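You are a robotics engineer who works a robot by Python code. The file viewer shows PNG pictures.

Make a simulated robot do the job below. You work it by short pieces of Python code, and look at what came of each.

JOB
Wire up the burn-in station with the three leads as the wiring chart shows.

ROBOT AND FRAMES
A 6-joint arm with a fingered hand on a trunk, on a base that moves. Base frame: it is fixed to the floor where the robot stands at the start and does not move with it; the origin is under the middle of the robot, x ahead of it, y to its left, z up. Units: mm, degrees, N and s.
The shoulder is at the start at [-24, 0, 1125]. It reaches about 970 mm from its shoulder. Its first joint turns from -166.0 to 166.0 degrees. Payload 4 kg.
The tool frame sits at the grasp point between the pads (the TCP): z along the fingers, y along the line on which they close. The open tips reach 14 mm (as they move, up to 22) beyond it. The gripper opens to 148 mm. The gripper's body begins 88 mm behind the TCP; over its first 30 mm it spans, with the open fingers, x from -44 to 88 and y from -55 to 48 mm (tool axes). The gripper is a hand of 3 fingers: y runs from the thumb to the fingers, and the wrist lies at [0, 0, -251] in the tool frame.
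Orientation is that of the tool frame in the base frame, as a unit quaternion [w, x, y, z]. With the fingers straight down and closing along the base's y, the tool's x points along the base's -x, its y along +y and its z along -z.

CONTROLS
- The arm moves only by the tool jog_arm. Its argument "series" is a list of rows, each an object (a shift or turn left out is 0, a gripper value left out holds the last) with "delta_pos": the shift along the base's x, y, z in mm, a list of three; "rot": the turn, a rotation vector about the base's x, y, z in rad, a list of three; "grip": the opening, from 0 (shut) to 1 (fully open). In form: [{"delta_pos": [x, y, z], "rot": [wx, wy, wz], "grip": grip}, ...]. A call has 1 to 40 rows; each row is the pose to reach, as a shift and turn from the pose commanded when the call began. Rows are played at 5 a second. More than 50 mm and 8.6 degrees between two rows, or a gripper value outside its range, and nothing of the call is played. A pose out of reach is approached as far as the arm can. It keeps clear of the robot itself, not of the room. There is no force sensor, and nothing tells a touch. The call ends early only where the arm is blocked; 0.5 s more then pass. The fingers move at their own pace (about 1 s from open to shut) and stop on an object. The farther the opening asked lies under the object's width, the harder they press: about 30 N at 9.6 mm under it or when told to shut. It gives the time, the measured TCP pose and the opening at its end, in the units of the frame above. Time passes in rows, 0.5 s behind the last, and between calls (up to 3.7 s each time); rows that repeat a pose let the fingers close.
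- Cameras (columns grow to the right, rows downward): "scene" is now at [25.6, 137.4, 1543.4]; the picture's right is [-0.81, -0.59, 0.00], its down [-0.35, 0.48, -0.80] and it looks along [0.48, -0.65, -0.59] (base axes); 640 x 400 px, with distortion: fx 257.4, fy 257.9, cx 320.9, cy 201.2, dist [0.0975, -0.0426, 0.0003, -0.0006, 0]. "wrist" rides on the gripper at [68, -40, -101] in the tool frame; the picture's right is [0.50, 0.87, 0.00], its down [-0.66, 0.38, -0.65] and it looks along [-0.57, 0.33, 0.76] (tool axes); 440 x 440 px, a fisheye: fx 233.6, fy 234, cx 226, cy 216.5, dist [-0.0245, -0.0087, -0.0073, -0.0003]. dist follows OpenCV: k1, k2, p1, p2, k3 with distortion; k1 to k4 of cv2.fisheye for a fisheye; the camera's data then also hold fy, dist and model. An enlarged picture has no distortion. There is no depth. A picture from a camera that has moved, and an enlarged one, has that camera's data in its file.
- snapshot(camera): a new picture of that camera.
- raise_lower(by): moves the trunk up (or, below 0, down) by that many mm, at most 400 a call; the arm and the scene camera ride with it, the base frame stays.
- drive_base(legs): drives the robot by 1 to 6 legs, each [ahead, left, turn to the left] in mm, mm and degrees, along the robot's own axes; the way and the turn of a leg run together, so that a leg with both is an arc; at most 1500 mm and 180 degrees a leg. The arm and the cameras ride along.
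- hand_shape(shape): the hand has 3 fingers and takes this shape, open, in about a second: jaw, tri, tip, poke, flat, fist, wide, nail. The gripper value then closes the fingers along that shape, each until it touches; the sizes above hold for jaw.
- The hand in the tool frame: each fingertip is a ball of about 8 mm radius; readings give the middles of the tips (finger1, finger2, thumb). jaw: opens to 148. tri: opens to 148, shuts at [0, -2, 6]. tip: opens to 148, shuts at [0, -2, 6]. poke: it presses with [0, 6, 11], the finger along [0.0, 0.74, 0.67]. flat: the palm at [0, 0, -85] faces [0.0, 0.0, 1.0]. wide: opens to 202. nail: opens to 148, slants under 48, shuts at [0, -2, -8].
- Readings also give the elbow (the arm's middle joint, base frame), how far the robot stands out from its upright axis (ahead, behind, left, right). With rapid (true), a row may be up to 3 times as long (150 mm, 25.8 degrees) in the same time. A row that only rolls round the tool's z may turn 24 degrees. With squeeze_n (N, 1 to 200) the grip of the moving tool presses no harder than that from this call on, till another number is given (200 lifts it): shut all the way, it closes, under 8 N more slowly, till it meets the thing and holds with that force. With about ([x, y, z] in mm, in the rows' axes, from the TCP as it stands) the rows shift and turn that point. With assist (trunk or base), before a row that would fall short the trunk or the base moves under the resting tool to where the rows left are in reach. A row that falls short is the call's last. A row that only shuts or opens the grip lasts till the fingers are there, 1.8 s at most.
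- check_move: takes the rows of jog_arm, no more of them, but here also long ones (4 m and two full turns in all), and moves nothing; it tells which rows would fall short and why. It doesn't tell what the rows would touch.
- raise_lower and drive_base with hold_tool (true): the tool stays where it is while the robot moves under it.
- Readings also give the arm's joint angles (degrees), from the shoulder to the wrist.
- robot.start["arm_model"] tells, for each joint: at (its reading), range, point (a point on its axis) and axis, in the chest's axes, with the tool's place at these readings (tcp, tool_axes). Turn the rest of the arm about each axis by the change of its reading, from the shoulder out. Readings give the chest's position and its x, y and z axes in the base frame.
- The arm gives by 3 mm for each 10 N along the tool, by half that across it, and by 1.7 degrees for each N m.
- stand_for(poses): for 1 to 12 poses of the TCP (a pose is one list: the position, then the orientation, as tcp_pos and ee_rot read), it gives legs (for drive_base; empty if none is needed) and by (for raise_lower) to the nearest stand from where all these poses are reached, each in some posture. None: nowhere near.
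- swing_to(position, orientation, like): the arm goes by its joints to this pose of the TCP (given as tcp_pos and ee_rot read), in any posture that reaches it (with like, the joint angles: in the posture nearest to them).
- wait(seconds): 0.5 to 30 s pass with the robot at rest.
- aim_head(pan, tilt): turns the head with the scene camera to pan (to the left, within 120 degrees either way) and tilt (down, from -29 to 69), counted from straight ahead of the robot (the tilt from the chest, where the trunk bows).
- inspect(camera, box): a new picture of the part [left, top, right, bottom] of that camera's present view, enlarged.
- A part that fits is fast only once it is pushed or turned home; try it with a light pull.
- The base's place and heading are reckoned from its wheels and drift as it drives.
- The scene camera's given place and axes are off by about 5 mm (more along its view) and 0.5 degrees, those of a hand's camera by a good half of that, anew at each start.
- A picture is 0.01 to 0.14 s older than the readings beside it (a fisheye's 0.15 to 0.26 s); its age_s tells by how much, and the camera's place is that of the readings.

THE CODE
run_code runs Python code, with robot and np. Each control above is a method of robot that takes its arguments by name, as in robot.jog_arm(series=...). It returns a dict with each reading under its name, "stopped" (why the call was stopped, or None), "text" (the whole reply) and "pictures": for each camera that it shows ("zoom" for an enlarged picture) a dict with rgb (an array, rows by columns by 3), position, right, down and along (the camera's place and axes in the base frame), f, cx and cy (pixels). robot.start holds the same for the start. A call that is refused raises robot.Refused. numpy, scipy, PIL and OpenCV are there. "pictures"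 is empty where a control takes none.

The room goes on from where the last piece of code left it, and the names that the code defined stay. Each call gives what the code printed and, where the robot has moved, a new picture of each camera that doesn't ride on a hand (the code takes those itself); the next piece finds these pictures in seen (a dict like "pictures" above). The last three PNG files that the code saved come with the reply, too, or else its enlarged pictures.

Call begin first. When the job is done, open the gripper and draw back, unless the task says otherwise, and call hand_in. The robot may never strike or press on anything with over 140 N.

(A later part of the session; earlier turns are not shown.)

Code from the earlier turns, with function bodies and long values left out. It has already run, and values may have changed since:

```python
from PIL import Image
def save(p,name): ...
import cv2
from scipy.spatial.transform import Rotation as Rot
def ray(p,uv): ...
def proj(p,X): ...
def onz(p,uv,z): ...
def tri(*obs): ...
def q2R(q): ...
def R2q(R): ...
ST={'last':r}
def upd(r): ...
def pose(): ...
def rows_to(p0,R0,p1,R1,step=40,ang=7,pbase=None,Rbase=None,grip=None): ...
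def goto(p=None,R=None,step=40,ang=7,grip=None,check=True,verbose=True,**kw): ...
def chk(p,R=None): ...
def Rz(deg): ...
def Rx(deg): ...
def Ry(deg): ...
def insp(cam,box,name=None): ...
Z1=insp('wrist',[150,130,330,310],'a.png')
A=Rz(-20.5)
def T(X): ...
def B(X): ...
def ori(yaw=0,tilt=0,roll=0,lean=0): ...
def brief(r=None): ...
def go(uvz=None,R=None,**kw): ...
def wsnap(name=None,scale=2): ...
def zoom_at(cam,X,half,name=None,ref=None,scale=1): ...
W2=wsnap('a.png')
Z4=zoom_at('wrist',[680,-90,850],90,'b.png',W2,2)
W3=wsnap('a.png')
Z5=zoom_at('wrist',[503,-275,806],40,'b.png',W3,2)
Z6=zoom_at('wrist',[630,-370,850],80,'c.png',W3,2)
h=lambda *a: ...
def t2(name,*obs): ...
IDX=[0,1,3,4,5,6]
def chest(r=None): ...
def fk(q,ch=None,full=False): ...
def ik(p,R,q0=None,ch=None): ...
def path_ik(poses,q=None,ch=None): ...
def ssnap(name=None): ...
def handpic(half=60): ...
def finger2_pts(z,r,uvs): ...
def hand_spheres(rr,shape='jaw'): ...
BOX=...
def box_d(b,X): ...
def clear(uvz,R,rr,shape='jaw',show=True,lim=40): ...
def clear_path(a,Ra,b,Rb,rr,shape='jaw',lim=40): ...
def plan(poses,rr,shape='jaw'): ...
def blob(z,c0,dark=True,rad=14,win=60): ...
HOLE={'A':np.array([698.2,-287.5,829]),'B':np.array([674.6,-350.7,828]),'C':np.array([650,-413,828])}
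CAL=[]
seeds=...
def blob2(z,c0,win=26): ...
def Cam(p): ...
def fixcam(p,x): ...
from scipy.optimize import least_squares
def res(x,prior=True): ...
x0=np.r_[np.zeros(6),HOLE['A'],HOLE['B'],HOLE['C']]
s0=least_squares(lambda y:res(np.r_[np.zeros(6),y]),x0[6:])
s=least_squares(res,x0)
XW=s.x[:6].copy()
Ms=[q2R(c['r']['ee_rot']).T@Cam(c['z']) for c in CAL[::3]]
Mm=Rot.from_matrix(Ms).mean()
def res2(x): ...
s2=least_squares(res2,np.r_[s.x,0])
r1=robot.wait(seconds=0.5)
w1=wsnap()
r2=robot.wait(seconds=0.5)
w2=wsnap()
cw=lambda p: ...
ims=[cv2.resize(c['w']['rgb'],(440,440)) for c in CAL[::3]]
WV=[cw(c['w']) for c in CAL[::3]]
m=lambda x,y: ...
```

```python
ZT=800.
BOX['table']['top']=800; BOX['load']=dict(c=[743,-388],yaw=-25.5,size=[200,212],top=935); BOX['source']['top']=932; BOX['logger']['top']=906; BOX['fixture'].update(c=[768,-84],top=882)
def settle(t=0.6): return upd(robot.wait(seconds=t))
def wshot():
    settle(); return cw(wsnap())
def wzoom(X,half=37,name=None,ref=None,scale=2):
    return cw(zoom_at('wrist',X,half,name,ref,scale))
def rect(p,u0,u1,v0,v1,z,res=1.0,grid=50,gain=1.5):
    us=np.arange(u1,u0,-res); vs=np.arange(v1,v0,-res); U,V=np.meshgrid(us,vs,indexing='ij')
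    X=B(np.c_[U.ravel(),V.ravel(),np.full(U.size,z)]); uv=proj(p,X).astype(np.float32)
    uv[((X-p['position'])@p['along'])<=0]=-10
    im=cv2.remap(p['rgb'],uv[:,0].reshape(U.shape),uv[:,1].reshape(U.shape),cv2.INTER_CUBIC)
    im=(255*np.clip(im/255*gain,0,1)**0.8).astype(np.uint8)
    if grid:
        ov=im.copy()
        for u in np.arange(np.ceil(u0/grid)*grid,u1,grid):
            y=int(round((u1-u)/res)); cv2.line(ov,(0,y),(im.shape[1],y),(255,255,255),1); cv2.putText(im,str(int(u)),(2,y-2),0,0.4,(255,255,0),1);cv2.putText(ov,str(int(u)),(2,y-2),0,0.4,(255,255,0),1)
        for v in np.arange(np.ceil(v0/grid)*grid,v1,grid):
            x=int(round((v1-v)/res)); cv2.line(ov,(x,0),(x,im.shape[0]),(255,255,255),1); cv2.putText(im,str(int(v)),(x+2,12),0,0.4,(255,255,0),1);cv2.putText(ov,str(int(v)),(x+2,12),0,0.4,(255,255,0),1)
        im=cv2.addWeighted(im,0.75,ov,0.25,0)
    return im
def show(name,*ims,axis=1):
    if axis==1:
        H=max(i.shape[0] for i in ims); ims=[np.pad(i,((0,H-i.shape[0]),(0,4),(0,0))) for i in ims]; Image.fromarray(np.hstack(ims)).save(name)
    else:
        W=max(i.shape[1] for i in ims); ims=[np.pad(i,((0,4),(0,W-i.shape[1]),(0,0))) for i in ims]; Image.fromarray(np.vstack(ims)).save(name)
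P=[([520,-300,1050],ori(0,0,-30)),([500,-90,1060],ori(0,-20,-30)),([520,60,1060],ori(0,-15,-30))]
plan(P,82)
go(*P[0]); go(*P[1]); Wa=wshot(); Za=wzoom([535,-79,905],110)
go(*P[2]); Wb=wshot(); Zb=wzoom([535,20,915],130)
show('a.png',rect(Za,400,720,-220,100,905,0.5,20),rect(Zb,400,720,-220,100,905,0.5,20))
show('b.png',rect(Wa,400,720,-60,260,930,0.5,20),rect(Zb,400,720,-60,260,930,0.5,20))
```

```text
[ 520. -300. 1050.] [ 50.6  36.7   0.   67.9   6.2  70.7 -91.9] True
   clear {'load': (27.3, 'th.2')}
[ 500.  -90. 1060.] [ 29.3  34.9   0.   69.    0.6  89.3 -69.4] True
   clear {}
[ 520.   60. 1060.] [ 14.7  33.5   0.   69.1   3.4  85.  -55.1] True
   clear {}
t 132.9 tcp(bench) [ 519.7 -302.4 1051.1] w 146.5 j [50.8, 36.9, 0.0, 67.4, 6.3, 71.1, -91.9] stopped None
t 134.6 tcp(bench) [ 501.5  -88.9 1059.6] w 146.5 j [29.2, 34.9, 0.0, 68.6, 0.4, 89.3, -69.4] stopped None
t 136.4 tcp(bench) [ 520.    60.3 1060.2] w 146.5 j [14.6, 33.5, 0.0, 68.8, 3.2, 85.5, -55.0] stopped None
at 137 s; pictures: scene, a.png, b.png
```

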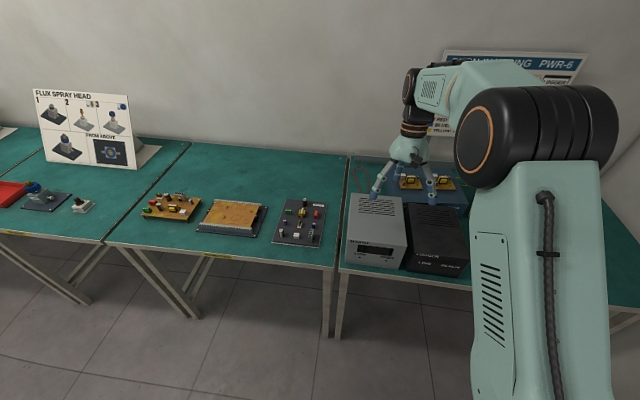

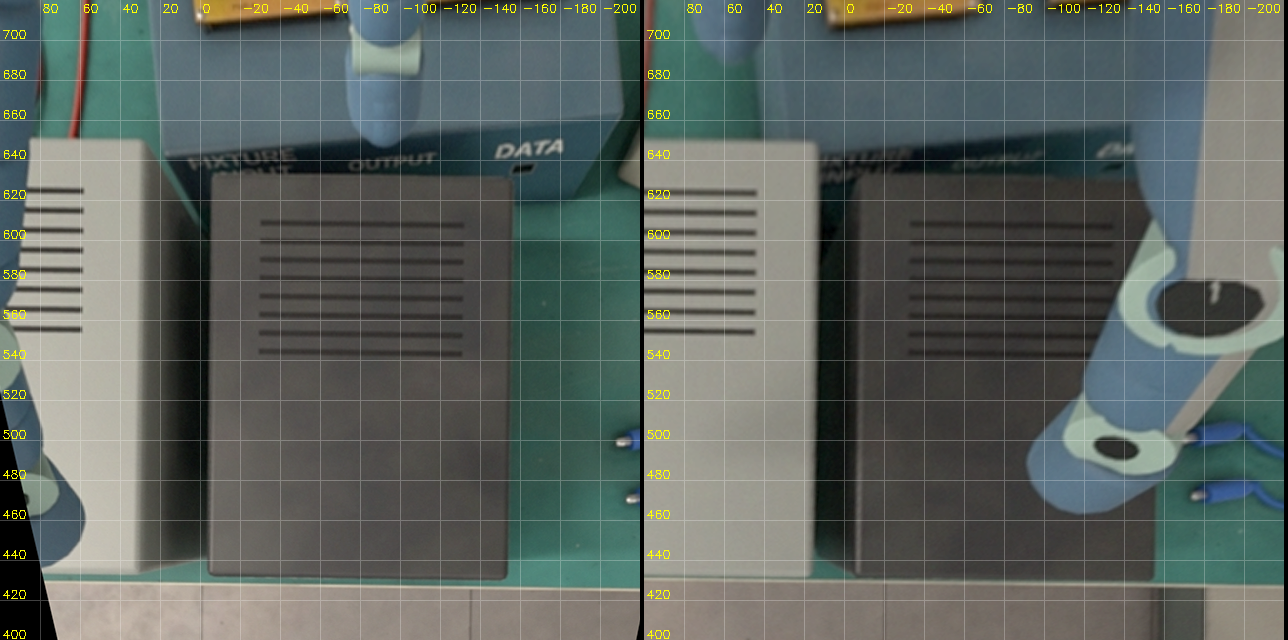

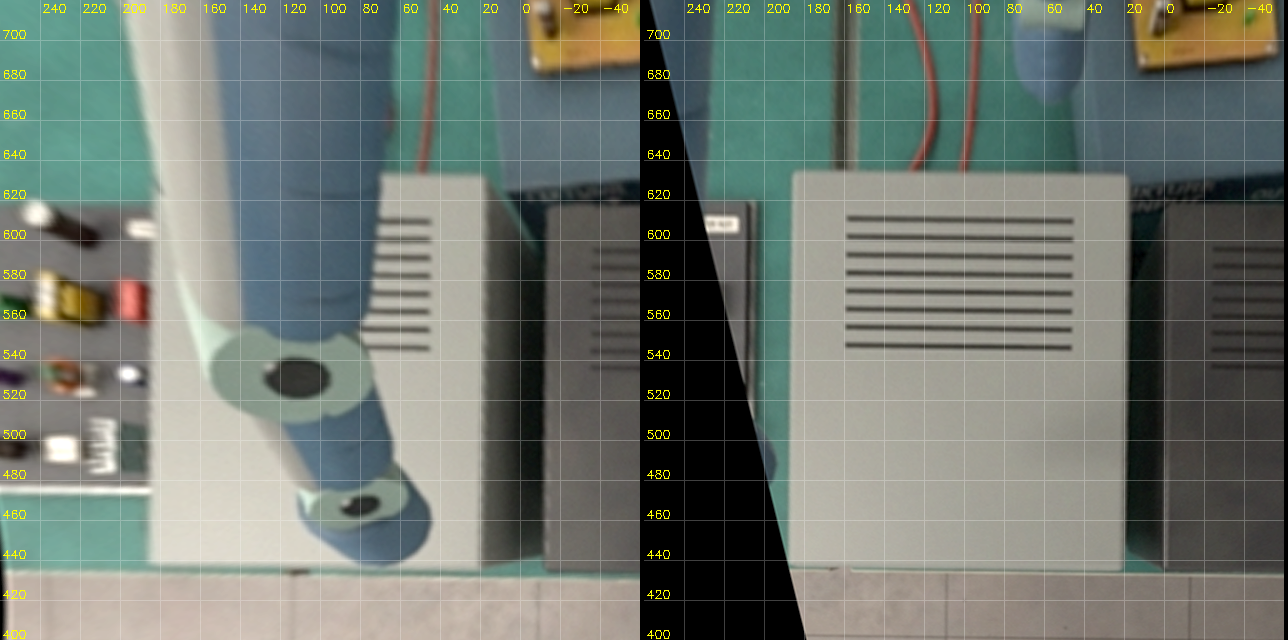

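```python
BOX['logger']=dict(c=[532,-80.7],yaw=-0.6,size=[200,150],top=906); BOX['source']=dict(c=[535,102],yaw=-0.7,size=[199,169],top=930)
P=[([400,-150,1080],ori(0,0,-120)),([380,-300,1080],ori(0,-15,-225))]
plan(P,82)
for a in P: go(*a)
Wc=wshot(); Image.fromarray(Wc['rgb'][::-1,::-1]).resize((880,880),Image.LANCZOS).save('a.png')
print(ST['last']['text'])
upd(robot.aim_head(pan=-30,tilt=69))
```

```text
[ 400. -150. 1080.] [ 41.5   8.8   0.  106.9   5.9  58.8   6.2] True
   clear {}
[ 380. -300. 1080.] [ 54.9  25.6   0.   84.4  -2.3  78.  100.9] True
   clear {}
t 140.2 tcp(bench) [ 398.8 -148.7 1079.5] w 146.5 j [41.7, 8.5, 0.0, 107.4, 6.3, 58.4, 6.2] stopped None
t 143.8 tcp(bench) [ 381.1 -298.9 1079.7] w 146.5 j [54.8, 25.7, 0.0, 84.4, -2.5, 78.0, 100.7] stopped None
clock: 144.4
tcp_pos: [252.4, -413.2, 1079.6]
ee_rot: [0.027, 0.835, -0.534, -0.13]
width: 146.5
shape: jaw
fingertips: [[71.1, 40.8, 6.0], [-70.8, 40.5, 6.6], [-0.5, -82.6, 5.3]]
joint angles: [54.8, 25.6, 0.0, 84.4, -2.3, 78.0, 100.5]
elbow: [132.2, -159.4, 1427.8]
trunk travel left (down, up): [-275.0, 42.0]
robot x, y, heading: [-1.8, 1.5, -0.0]
stands out: [374.0, 278.0, 350.0, 505.0]
chest position: [-54.0, -0.5, 1129.8]
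chest axes: [[0.9912, 0.0, -0.1322], [0.0, 1.0, 0.0], [0.1322, 0.0, 0.9912]]
head pan, tilt: [-12.1, 45.0]
at 146 s; pictures: scene, a.png
```

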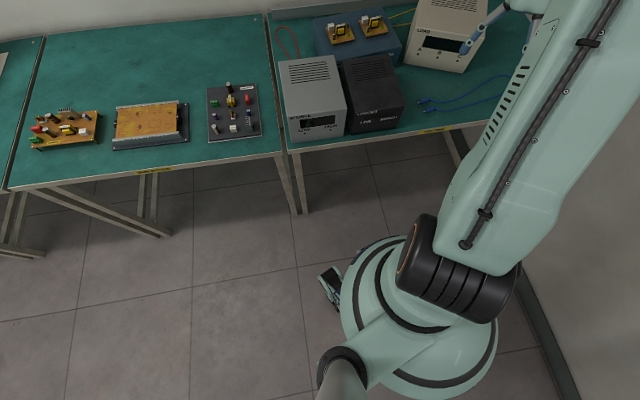

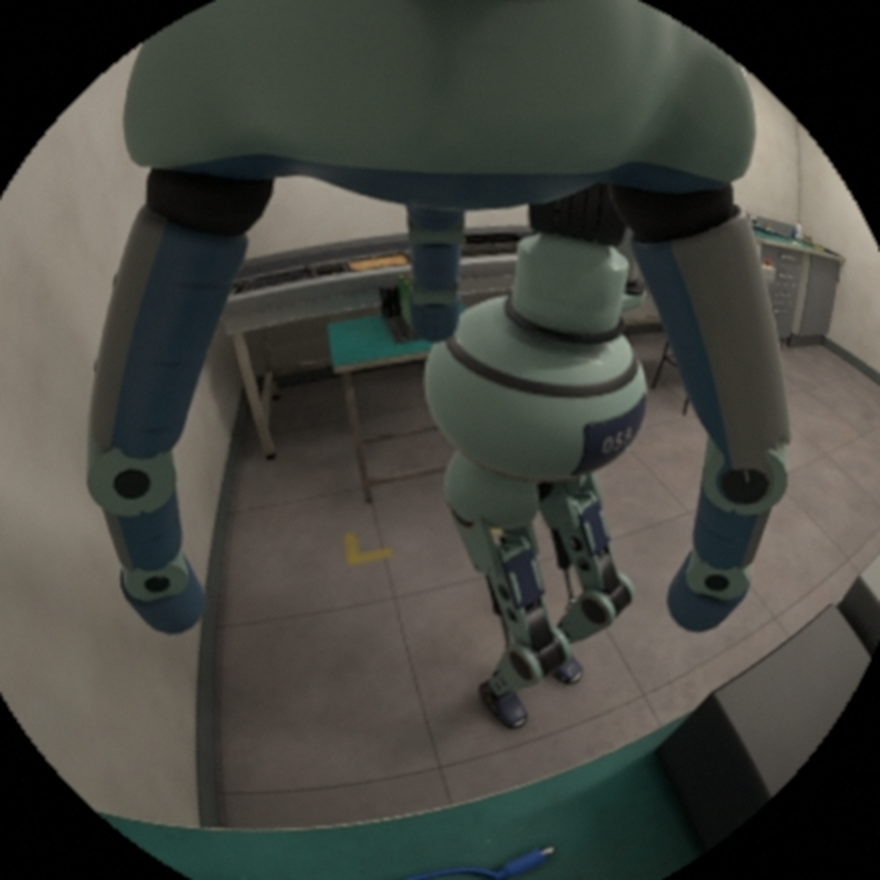

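```python
upd(robot.aim_head(pan=-28,tilt=50))
RL=ori(-0.6,0,-90)
P=[([450,-150,1060],ori(0,0,-120)),([522,-80.7,1000],RL)]
plan(P,82)
for a in P: go(*a)
upd(robot.hand_shape(shape='wide'))
r=upd(robot.jog_arm(series=[{'grip':0.906}]*4)); print(r['width'],r['fingertips'])
go([522,-80.7,935],RL); go([522,-80.7,935],RL)
clear([522,-80.7,935],RL,99.5);clear([522,-80.7,897],RL,99.5)
W=wshot(); Image.fromarray(W['rgb']).resize((880,880),Image.LANCZOS).save('a.png')
z=zoom_at('scene',[522,-60,920],70,'b.png',None,2)
```

```text
[ 450. -150. 1060.] [39.1 16.5  0.  98.8  5.6 58.9  8.7] True
   clear {}
[ 522.   -80.7 1000. ] [ 29.   27.6   0.   90.    4.4  55.8 -10.2] True
   clear {}
t 150.4 tcp(bench) [ 448.3 -150.8 1061.6] w 146.5 j [39.4, 16.5, 0.0, 98.7, 5.7, 59.0, 8.4] stopped None
t 151.9 tcp(bench) [523.  -80.3 997.7] w 146.5 j [29.0, 28.1, 0.0, 89.4, 4.3, 56.2, -10.1] stopped None
182.6 [[85.9, 49.4, -5.9], [-86.5, 50.5, -5.6], [0.0, -98.5, -5.7]]
t 155.0 tcp(bench) [522.3 -81.  935.9] w 182.6 j [28.7, 33.1, 0.0, 92.3, 4.9, 48.2, -11.1] stopped None
t 155.5 tcp(bench) [521.  -80.8 934.2] w 182.6 j [28.7, 33.0, 0.0, 92.5, 4.9, 48.1, -10.5] stopped None
{'source': (6.6, 'f1.2'), 'logger': (26.3, 'th.2')}
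{'source': (2.8, 'f1.2'), 'logger': (-2.3, 'th.2')}
at 156 s; pictures: scene, a.png, b.png
```

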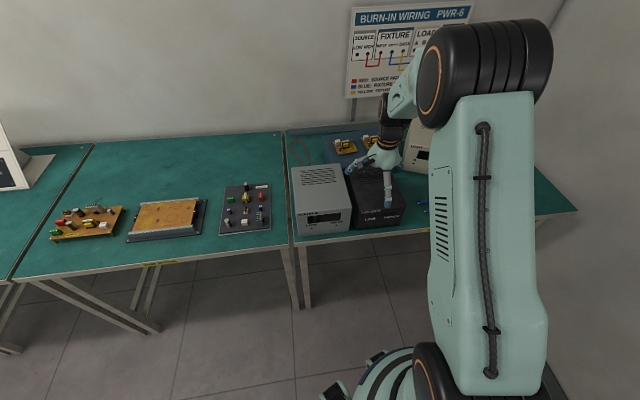

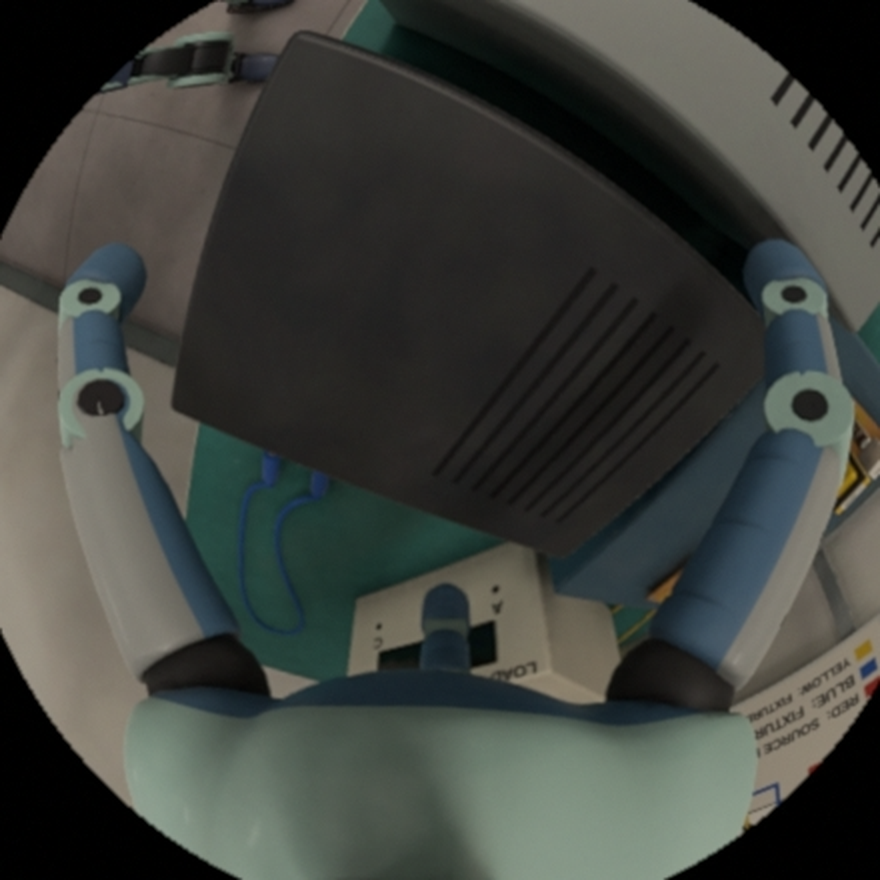

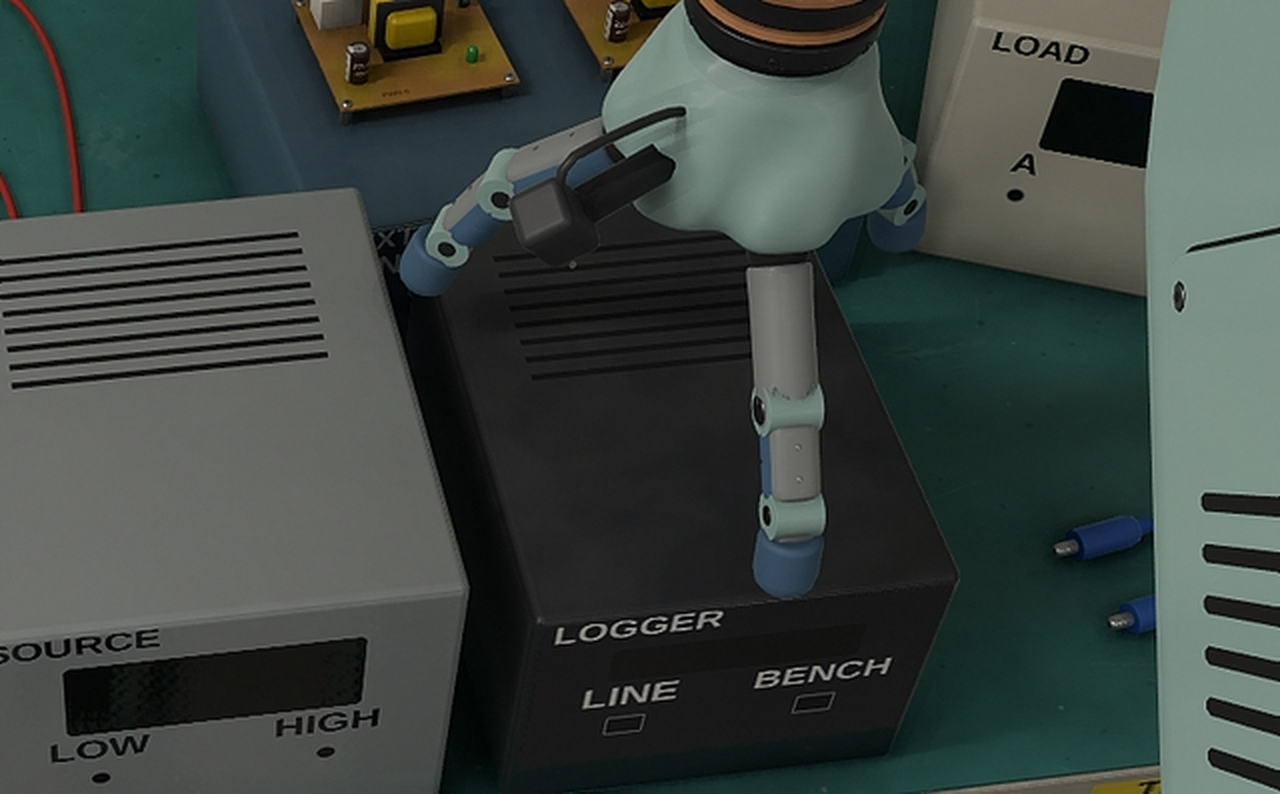

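```python
def tips_b(r=None):
    r=r or ST['last']; return T(np.array(r['tcp_pos'])+np.array(r['fingertips'])@q2R(r['ee_rot']).T)
print(tips_b())
show('a.png',rect(W,400,660,-190,60,906,0.4,10),rect(Za,400,660,-190,60,906,0.4,10))
# tracked command pose
p,R=pose(); ST['cp']=p.copy(); ST['cR']=R.copy()
def resync():
    p,R=pose(); ST['cp']=p.copy(); ST['cR']=R.copy()
def go(uvz=None,R=None,step=40,ang=7,grip=None,verbose=True,hold=0,fuse=0.3,**kw):
    p0,R0=ST['cp'],ST['cR']; p=p0.copy() if uvz is None else B(uvz); R=R0.copy() if R is None else R
    rows=rows_to(p0,R0,p,R,step,ang,grip=grip); rows+= [rows[-1]]*hold
    if len(rows)>40:
        rv=Rot.from_matrix(R@R0.T).as_rotvec()
        r=go(T((p0+p)/2),Rot.from_rotvec(rv/2).as_matrix()@R0,step,ang,grip,verbose,0,0,**kw)
        if ST['short']: return r
        return go(T(p),R,step,ang,grip,verbose,hold,fuse,**kw)
    r=upd(robot.jog_arm(series=rows,**kw))
    pm,Rm=pose(); e=pm-p; er=Rot.from_matrix(Rm@R.T).as_rotvec()
    ST['short']=bool(r['stopped']) or 'out of reach' in r['text']
    if ST['short']: resync(); print('SHORT/STOPPED',r['text'])
    else:
        ST['cp']=p+fuse*e; ST['cR']=Rot.from_rotvec(fuse*er).as_matrix()@R
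    if verbose: print('t',r['clock'],'tcp',T(pm),'err',e@A,np.degrees(er)@A,'w',r['width'],'j',np.round(r['joint angles']).astype(int)[IDX].tolist()); extra(r)
    return r
def extra(r):
    for l in r['text'].split('\n'):
        if not any(l.startswith(k) for k in ['clock','tcp_pos','ee_rot','width','shape','fingertips','joint angles','elbow','joints allow','trunk travel','robot x','stands out','chest','head pan']): print('  !!',l)
def grip(g,n=4,**kw):
    r=upd(robot.jog_arm(series=[{'grip':float(g)}]*n,**kw)); print('w',r['width'],r['fingertips'],'tcp',T(r['tcp_pos'])); extra(r); return r
def cur(): return T(ST['cp'])
```

```text
[[ 571.6    4.6  940.2]
 [ 570.6 -167.8  939.7]
 [ 422.7  -79.3  939.6]]
at 156 s; pictures: a.png
```

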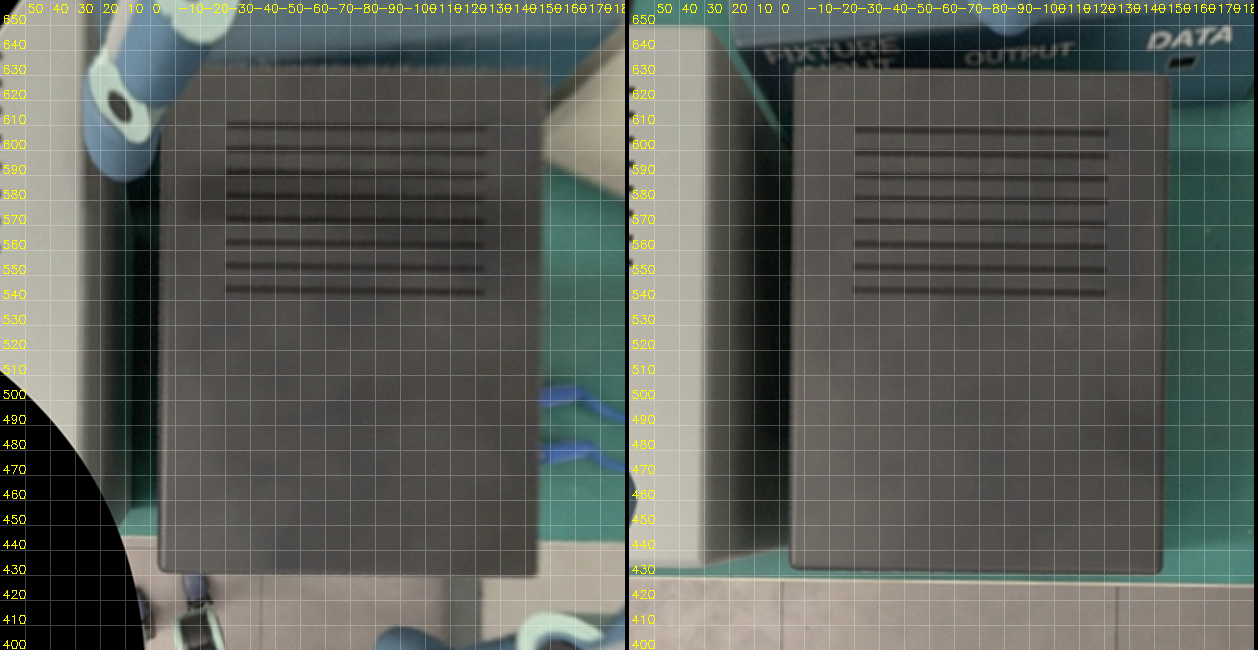

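```python
BOX['logger']=dict(c=[531.5,-80.3],yaw=-0.6,size=[198,149],top=910)
LOG0=dict(BOX['logger'])
go([520.5,-80.3,915],RL,step=6,fuse=0)
go([520.5,-80.3,899],RL,step=4,fuse=0)
z1=zoom_at('scene',[522,-70,920],55,None)
r=grip(0.75,6)
print(tips_b())
z2=zoom_at('scene',[522,-70,920],55,None)
show('a.png',z1['rgb'],z2['rgb'])
W=wshot(); Image.fromarray(W['rgb']).resize((880,880),Image.LANCZOS).save('b.png')
```

```text
t 157.2 tcp [521.7 -81.3 915.4] err [ 1.2 -1.   0.4] [-0.   0.2 -0.1] w 182.6 j [29, 35, 93, 5, 46, -11]
t 158.3 tcp [521.6 -81.  901.6] err [ 1.1 -0.7  2.6] [-0.   0.2 -0.1] w 182.6 j [28, 36, 93, 5, 44, -11]
w 168.0 [[83.1, 45.2, -2.0], [-79.0, 44.3, -0.8], [-0.1, -91.5, -1.1]] tcp [519.  -81.  901.6]
[[ 565.2    1.6  904. ]
 [ 562.4 -160.5  901.8]
 [ 427.5  -80.   902.9]]
at 161 s; pictures: scene, a.png, b.png
```

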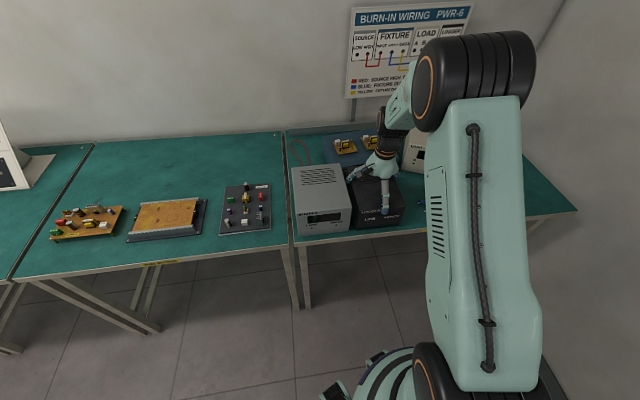

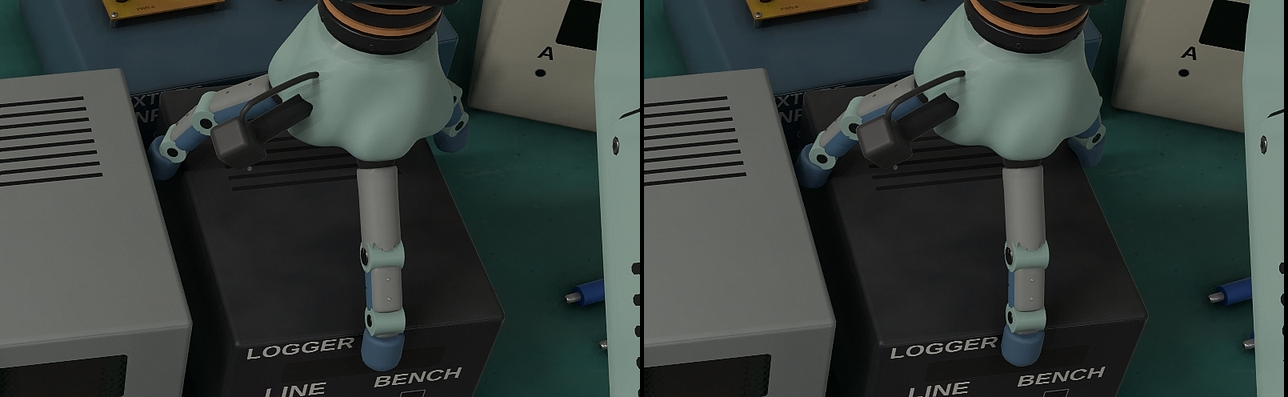

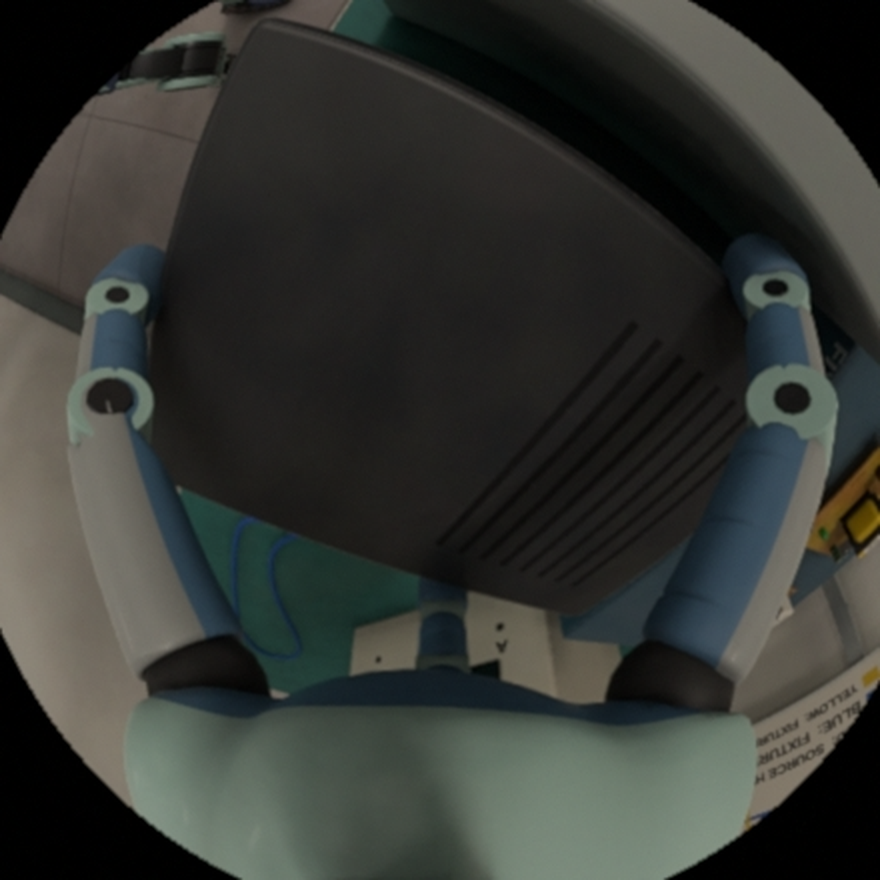

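```python
Sx=ssnap()
z1=zoom_at('scene',[470,-70,860],55,None,Sx)
for dz in (4,8,12):
    r=go([520.5,-80.3,899+dz],RL,step=2,fuse=0); print(r['fingertips'])
z2=zoom_at('scene',[470,-70,860],55,None,Sx)
show('a.png',z1['rgb'],z2['rgb'])
W=wshot(); Image.fromarray(W['rgb']).resize((880,880),Image.LANCZOS).save('b.png')
```

```text
t 161.8 tcp [518.9 -80.8 901.9] err [-1.6 -0.5 -1.1] [ 0.4  0.3 -0.1] w 167.9 j [29, 36, 93, 6, 44, -11]
[[83.1, 45.2, -2.0], [-79.0, 44.3, -0.8], [-0.1, -91.5, -1.1]]
t 162.7 tcp [518.9 -80.6 902.6] err [-1.6 -0.3 -4.4] [ 0.4  0.4 -0.1] w 167.2 j [29, 36, 94, 6, 44, -11]
[[83.1, 45.2, -2.0], [-79.0, 44.3, -0.8], [0.1, -92.1, -0.3]]
t 163.5 tcp [517.9 -81.7 905.3] err [-2.6 -1.4 -5.7] [ 0.4  0.1 -0.1] w 166.1 j [29, 35, 94, 6, 44, -12]
[[82.3, 45.5, -1.4], [-79.5, 43.5, 0.8], [0.5, -90.9, 0.1]]
at 164 s; pictures: scene, a.png, b.png
```

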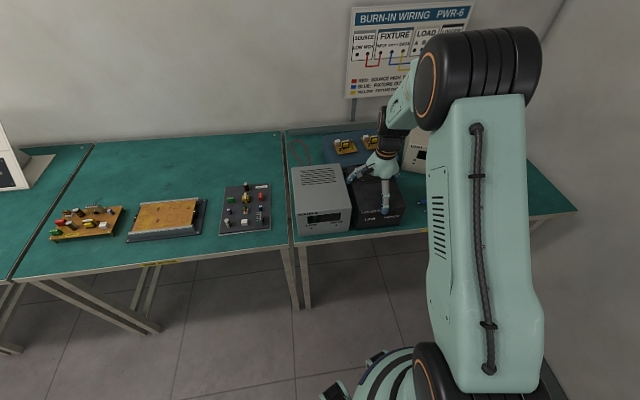

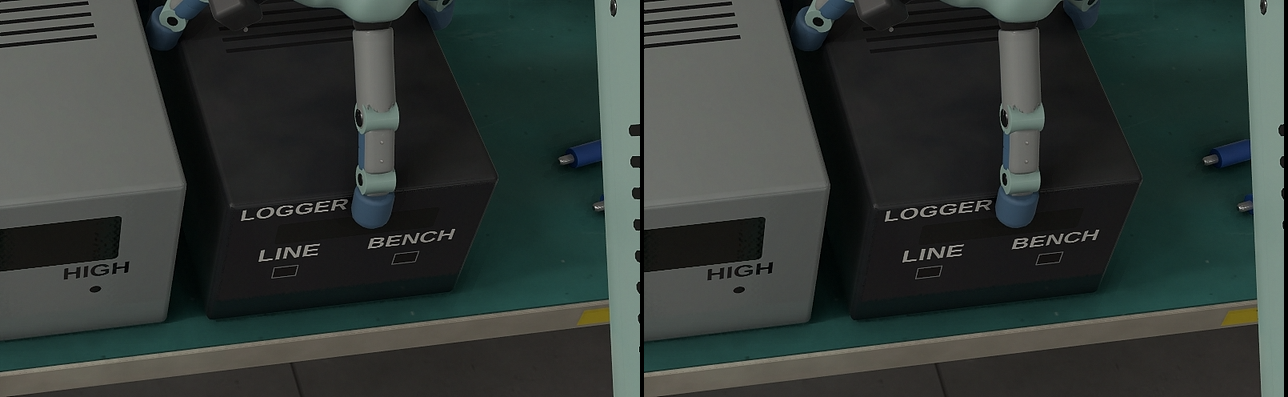

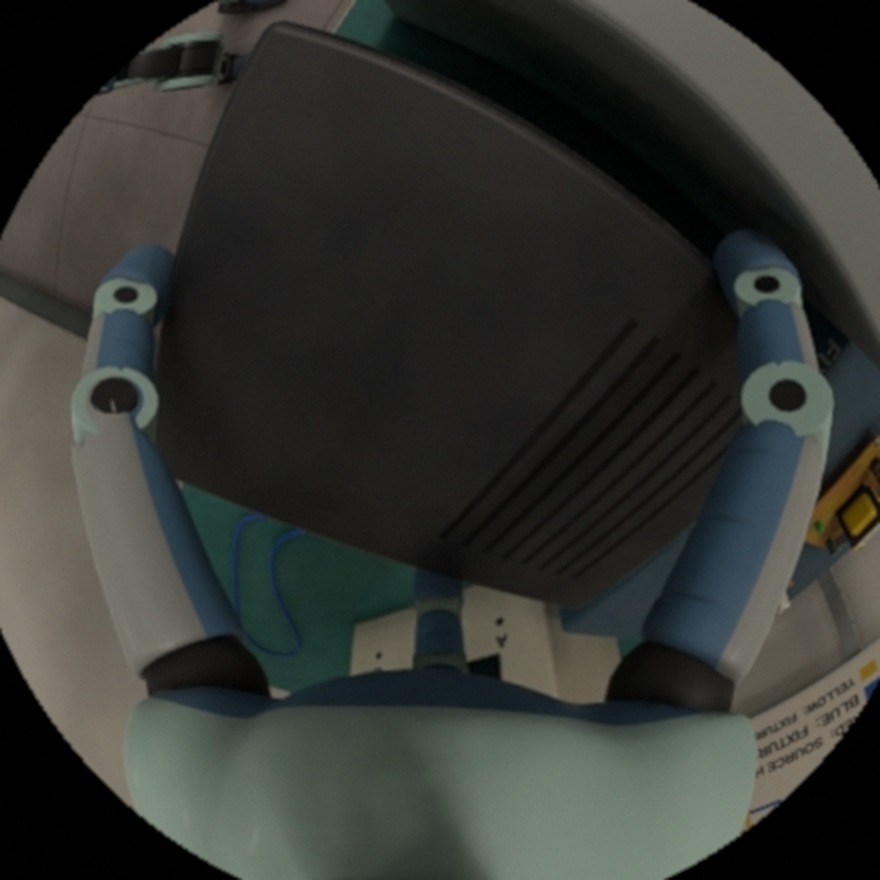

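```python
def shift(za,zb,box):
    a=za['rgb'][box[1]:box[3],box[0]:box[2]].astype(np.float32).mean(2); b=zb['rgb'][box[1]:box[3],box[0]:box[2]].astype(np.float32).mean(2)
    wm=np.eye(2,3,dtype=np.float32)
    try:
        cc,wm=cv2.findTransformECC(a,b,wm,cv2.MOTION_TRANSLATION,(3,100,1e-5),None,3); return wm[:,2].round(2).tolist(),round(cc,2)
    except Exception as e: return None
print(shift(z1,z2,[245,235,330,290]),shift(z1,z2,[50,250,140,300]))
for dz in (15,18,21):
    r=go([520.5,-80.3,899+dz],RL,step=2,fuse=0); print(r['fingertips'])
    z2=zoom_at('scene',[470,-70,860],55,None,Sx); print(shift(z1,z2,[245,235,330,290]),shift(z1,z2,[50,250,140,300]))
show('a.png',z1['rgb'],z2['rgb'])
```

```text
([-0.11999999731779099, 0.6600000262260437], 1.0) ([-0.3100000023841858, 0.75], 0.99)
t 164.9 tcp [517.1 -81.6 907. ] err [-3.4 -1.3 -7. ] [ 0.2 -0.3 -0.2] w 163.0 j [29, 35, 94, 6, 44, -12]
[[82.5, 42.3, -0.3], [-78.6, 42.2, 1.0], [0.3, -88.8, 1.6]]
([1.1799999475479126, -3.3499999046325684], 0.99) ([0.18000000715255737, 0.5899999737739563], 1.0)
t 165.6 tcp [518.  -82.4 910.2] err [-2.5 -2.1 -6.8] [ 0.3 -0.2  0.1] w 162.2 j [29, 35, 94, 6, 44, -11]
[[82.5, 42.3, -0.3], [-77.3, 40.7, 2.4], [0.6, -87.8, 1.1]]
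([1.190000057220459, -6.239999771118164], 0.99) ([-0.05999999865889549, 0.7200000286102295], 1.0)
t 166.4 tcp [518.6 -81.1 916.8] err [-1.9 -0.8 -3.2] [ 0.7 -0.6 -0.1] w 156.0 j [29, 34, 94, 6, 45, -12]
[[80.0, 39.9, 1.1], [-77.4, 39.0, 1.1], [0.0, -85.4, 1.8]]
None ([-0.6399999856948853, 0.6299999952316284], 1.0)
at 166 s; pictures: scene, a.png
```

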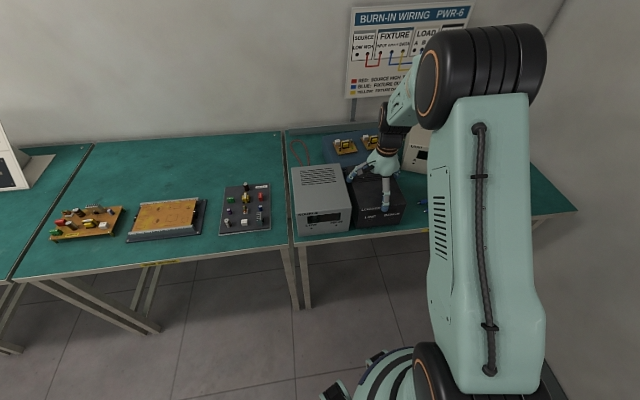

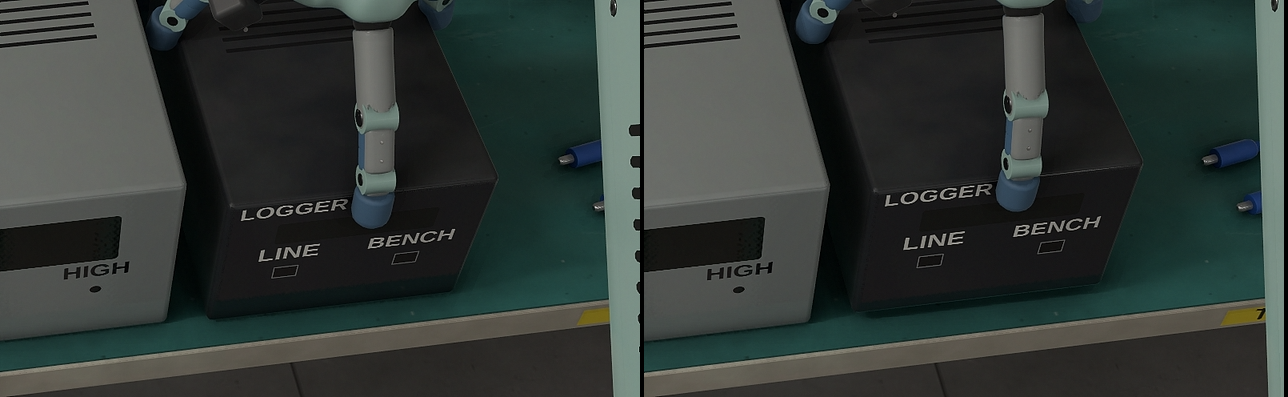

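```python
r=go([520.5,-80.3,908],RL,step=3,fuse=0); print(r['fingertips'])
r=go([520.5,-80.3,904],RL,step=3,fuse=0); print(r['fingertips'])
r=grip(0.906,5)
z2=zoom_at('scene',[470,-70,860],55,None,Sx); print(shift(z1,z2,[245,235,330,290]),shift(z1,z2,[50,250,140,300]))
W=wshot()
show('a.png',rect(W,400,660,-190,60,910,0.4,10),z2['rgb'])
```

```text
t 167.6 tcp [522.1 -82.  922.2] err [ 1.6 -1.7 14.2] [ 1.2 -0.9  0.1] w 139.2 j [29, 34, 93, 7, 46, -13]
[[65.9, 38.3, 8.0], [-68.9, 39.3, 7.2], [-0.5, -79.3, 6.0]]
t 168.5 tcp [521.5 -82.5 921.1] err [ 1.  -2.2 17.1] [-0.6 -0.   0.4] w 149.0 j [28, 35, 92, 4, 46, -10]
[[73.8, 43.3, 3.8], [-70.0, 38.9, 6.5], [1.0, -80.1, 6.0]]
w 183.5 [[86.0, 48.9, -5.7], [-86.4, 49.9, -6.1], [0.1, -98.1, -5.9]] tcp [520.9 -82.1 903.9]
([1.440000057220459, -4.670000076293945], 0.98) ([0.1899999976158142, 0.6299999952316284], 1.0)
at 171 s; pictures: scene, a.png
```

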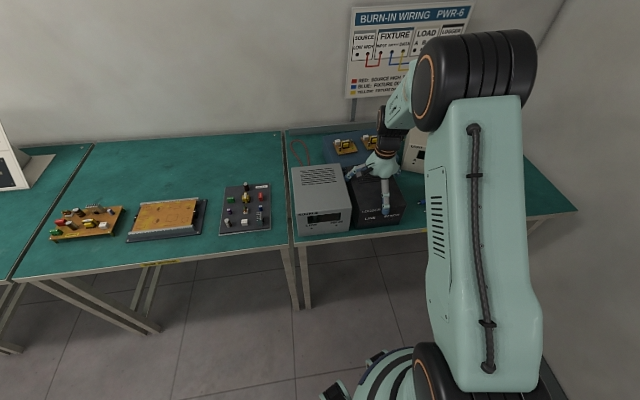

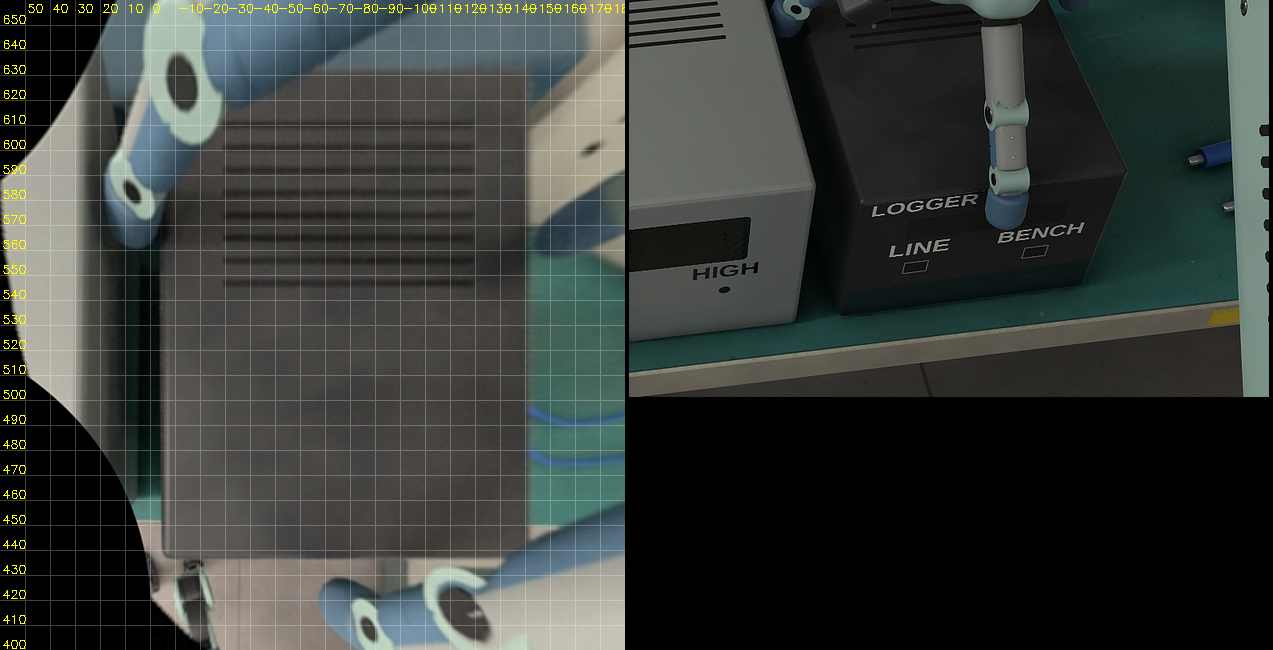

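```python
BOX['logger']=dict(c=[535,-79],yaw=0,size=[200,150],top=908)
LOG0=dict(c=[532,-80.7],yaw=-0.6)
go([520.5,-80.3,960],RL,step=10)
upd(robot.hand_shape(shape='jaw'))
go([500,-150,1060],ori(0,0,-90))
upd(robot.aim_head(pan=-60,tilt=69)); S=ssnap('a.png')
print(ST['last']['text'])
print(Wc['position'])
for z in (850,900,950):
    print(z,onz(Wc,[(439-x/2,439-y/2) for x,y in [(426,375),(647,400),(540,478),(480,450),(620,450)]],z).round(0).tolist())
```

```text
t 172.4 tcp [521.6 -80.1 961.3] err [1.1 0.2 1.3] [ 0.3 -0.  -0.2] w 183.5 j [29, 31, 92, 5, 51, -11]
t 174.6 tcp [ 502.  -150.5 1059.2] err [ 2.  -0.5 -0.8] [ 0.3 -0.2 -0.3] w 147.3 j [38, 23, 88, 6, 63, -19]
clock: 176.0
tcp_pos: [417.4, -316.8, 1059.2]
ee_rot: [0.0, 0.823, 0.568, 0.002]
width: 147.3
shape: jaw
fingertips: [[70.7, 41.0, 6.1], [-71.2, 41.2, 6.0], [-0.2, -81.6, 6.6]]
joint angles: [37.6, 23.4, 0.0, 87.5, 5.4, 63.1, -19.1]
elbow: [163.4, -108.6, 1432.2]
trunk travel left (down, up): [-275.0, 42.0]
robot x, y, heading: [-1.8, 1.5, -0.0]
stands out: [492.0, 278.0, 319.0, 408.0]
chest position: [-54.6, -0.5, 1129.6]
chest axes: [[0.9912, 0.0, -0.1322], [0.0, 1.0, 0.0], [0.1322, 0.0, 0.9912]]
head pan, tilt: [-60.0, 68.7]
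[ 339.1 -471.  1159.6]
850 [[-197.0, -123.0, 850.0], [69.0, 72.0, 850.0], [86.0, -173.0, 850.0], [5.0, -188.0, 850.0], [114.0, -63.0, 850.0]]
900 [[-111.0, -179.0, 900.0], [113.0, -16.0, 900.0], [127.0, -221.0, 900.0], [59.0, -234.0, 900.0], [150.0, -129.0, 900.0]]
950 [[-24.0, -235.0, 950.0], [156.0, -103.0, 950.0], [168.0, -269.0, 950.0], [113.0, -280.0, 950.0], [186.0, -194.0, 950.0]]
at 176 s; pictures: scene, a.png
```

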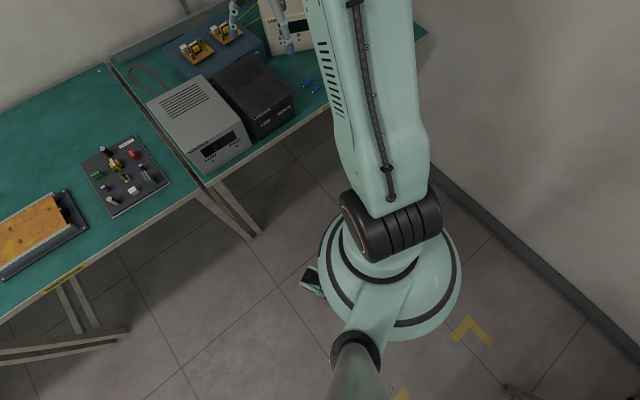

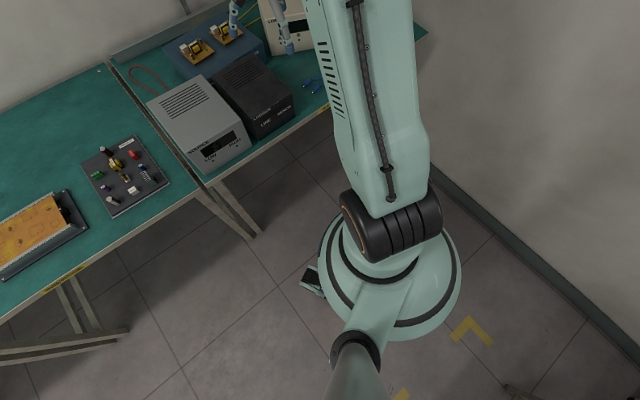

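```python
for z in (780,820,860):
    print(z,onz(S,[(318,268),(335,222),(462,275),(395,342),(440,318),(345,320),(447,230)],z).round(0).tolist())
print('wall foot',T(onz(S,[(430,182),(625,400)],0)))
print('table legs',T(onz(S,[(255,238),(248,240),(130,331)],0)))
print('knee',onz(S,[(300,285)],400), T(onz(S,[(428,32),(208,186)],800)))
print(T(onz(Wc,[(439-x/2,439-y/2) for x,y in [(222,820),(222,600),(240,420)]],0)))
```

```text
780 [[51.0, 89.0, 780.0], [74.0, -47.0, 780.0], [-285.0, -89.0, 780.0], [-196.0, 143.0, 780.0], [-271.0, 38.0, 780.0], [-70.0, 163.0, 780.0], [-210.0, -186.0, 780.0]]
820 [[48.0, 93.0, 820.0], [70.0, -36.0, 820.0], [-269.0, -75.0, 820.0], [-185.0, 144.0, 820.0], [-256.0, 45.0, 820.0], [-66.0, 163.0, 820.0], [-199.0, -167.0, 820.0]]
860 [[46.0, 97.0, 860.0], [66.0, -24.0, 860.0], [-253.0, -61.0, 860.0], [-174.0, 145.0, 860.0], [-241.0, 52.0, 860.0], [-63.0, 163.0, 860.0], [-187.0, -147.0, 860.0]]
wall foot [[   57.2  -838.8     0. ]
 [-1283.4  -689.5     0. ]]
table legs [[463.9 225.2   0. ]
 [480.  262.9   0. ]
 [466.9 962.4   0. ]]
knee [107.5 144.7 400. ] [[ 423.3 -760.8  800. ]
 [ 403.6  202.5  800. ]]
[[  234.8  -865.9     0. ]
 [ -530.7  -850.3     0. ]
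 [-1757.8  -869.3     0. ]]
at 176 s; pictures: none, as the robot has not moved
```

```python
upd(robot.aim_head(pan=-15,tilt=55))
r=upd(robot.drive_base(legs=[[0,0,-20.5],[120,-120,0]])); resync(); print(r['text'])
```

```text
clock: 180.7
tcp_pos: [353.5, -596.8, 1059.1]
ee_rot: [0.0, 0.91, 0.414, 0.002]
width: 147.3
shape: jaw
fingertips: [[70.7, 41.0, 6.1], [-71.2, 41.2, 6.0], [-0.2, -81.6, 6.6]]
joint angles: [37.6, 23.4, 0.0, 87.5, 5.5, 63.1, -19.1]
elbow: [186.1, -317.0, 1433.4]
trunk travel left (down, up): [-275.0, 42.0]
robot x, y, heading: [73.5, -157.0, -20.5]
stands out: [493.0, 278.0, 349.0, 408.0]
chest position: [21.2, -136.4, 1130.1]
chest axes: [[0.9288, -0.3461, -0.1326], [0.3492, 0.9371, 0.0002], [0.1241, -0.0465, 0.9912]]
head pan, tilt: [-15.0, 55.1]
at 181 s; pictures: scene
```

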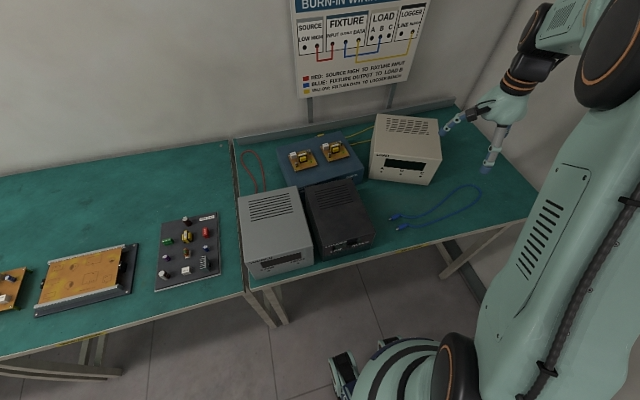

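```python
T0=np.zeros(3)
def T(X): return (np.array(X,float)-T0)@A
def B(X): return np.array(X,float)@A.T+T0
HOLE={'A':s.x[6:9].copy(),'B':s.x[9:12].copy(),'C':s.x[12:15].copy()}
def find_hole(z,X,search=70):
    c=proj(z,B(X)); b=blob(z,c,win=search)
    if b is None: return None,None
    return blob2(z,b[1])
def see_holes(keys=('A','B','C'),H=None):
    H=H or HOLE; settle(); w=wsnap(); out={};tl=[]
    for k in keys:
        z=cw(zoom_at('wrist',H[k],37,None,w)); uv,ax=find_hole(z,H[k]); im=z['rgb'].copy()
        cv2.drawMarker(im,tuple(int(x) for x in proj(z,B(H[k]))),(0,255,0),cv2.MARKER_TILTED_CROSS,12,2)
        if uv is not None: cv2.drawMarker(im,tuple(int(x) for x in uv),(255,0,0),cv2.MARKER_CROSS,12,2); out[k]=(z,uv)
        tl.append(cv2.resize(im,(220,220),interpolation=cv2.INTER_AREA))
    return out,np.hstack(tl)
P=[([500,-300,1000],ori(-25,0,-30)),([520,-290,900],ori(-25,10,-30)),([500,-400,900],ori(10,10,-30)),([540,-280,970],ori(-60,10,-30))]
plan(P,82)
OB=[];tl=[]
for i,a in enumerate(P):
    go(*a)
    if i>0: o,t=see_holes(); OB.append(o); tl.append(t)
show('a.png',*tl,axis=0)
for k in 'ABC': t2(k,*[o[k] for o in OB if k in o]); print('   was',HOLE[k])
```

```text
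[ 500. -300. 1000.] [ 25.2  13.5   0.  113.7   4.5  46.  -63.1] True
   clear {}
[ 520. -290.  900.] [ 21.9  22.2   0.  122.8   7.1  18.1 -63. ] True
   clear {}
[ 500. -400.  900.] [  39.1   27.9    0.   113.1   26.1   28.8 -131.1] True
   clear {'load': (38.3, 'f2.2')}
[ 540. -280.  970.] [ 16.8  16.2   0.  115.8  -8.5  33.7  -9.7] True
   clear {'load': (30.0, 'f2.2')}
t 182.7 tcp [ 498.6 -302.1  999.2] err [-1.4 -2.1 -0.8] [-0.2 -0.2  0. ] w 147.3 j [25, 13, 114, 5, 46, -63]
t 183.8 tcp [ 519.2 -291.2  900.3] err [-0.8 -1.2  0.3] [-0.   0.   0.1] w 147.3 j [22, 22, 123, 7, 18, -63]
t 185.9 tcp [ 498.9 -400.9  900.6] err [-1.1 -0.9  0.6] [ 0.3  0.1 -0.1] w 147.3 j [39, 28, 113, 26, 29, -131]
t 188.8 tcp [ 539.8 -279.2  971.4] err [-0.2  0.8  1.4] [-0.4 -0.  -0.2] w 147.3 j [17, 16, 116, -9, 34, -9]
A [ 680.1 -288.2  846.4] [0.2, 1.6, 1.4]
   was [ 680.9 -285.1  844.9]
B [ 651.9 -347.   846.3] [0.1, 1.6, 1.5]
   was [ 652.7 -344.3  844.8]
C [ 623.5 -405.6  846.3] [0.1, 1.5, 1.4]
   was [ 624.5 -403.4  844.7]
at 189 s; pictures: scene, a.png
```

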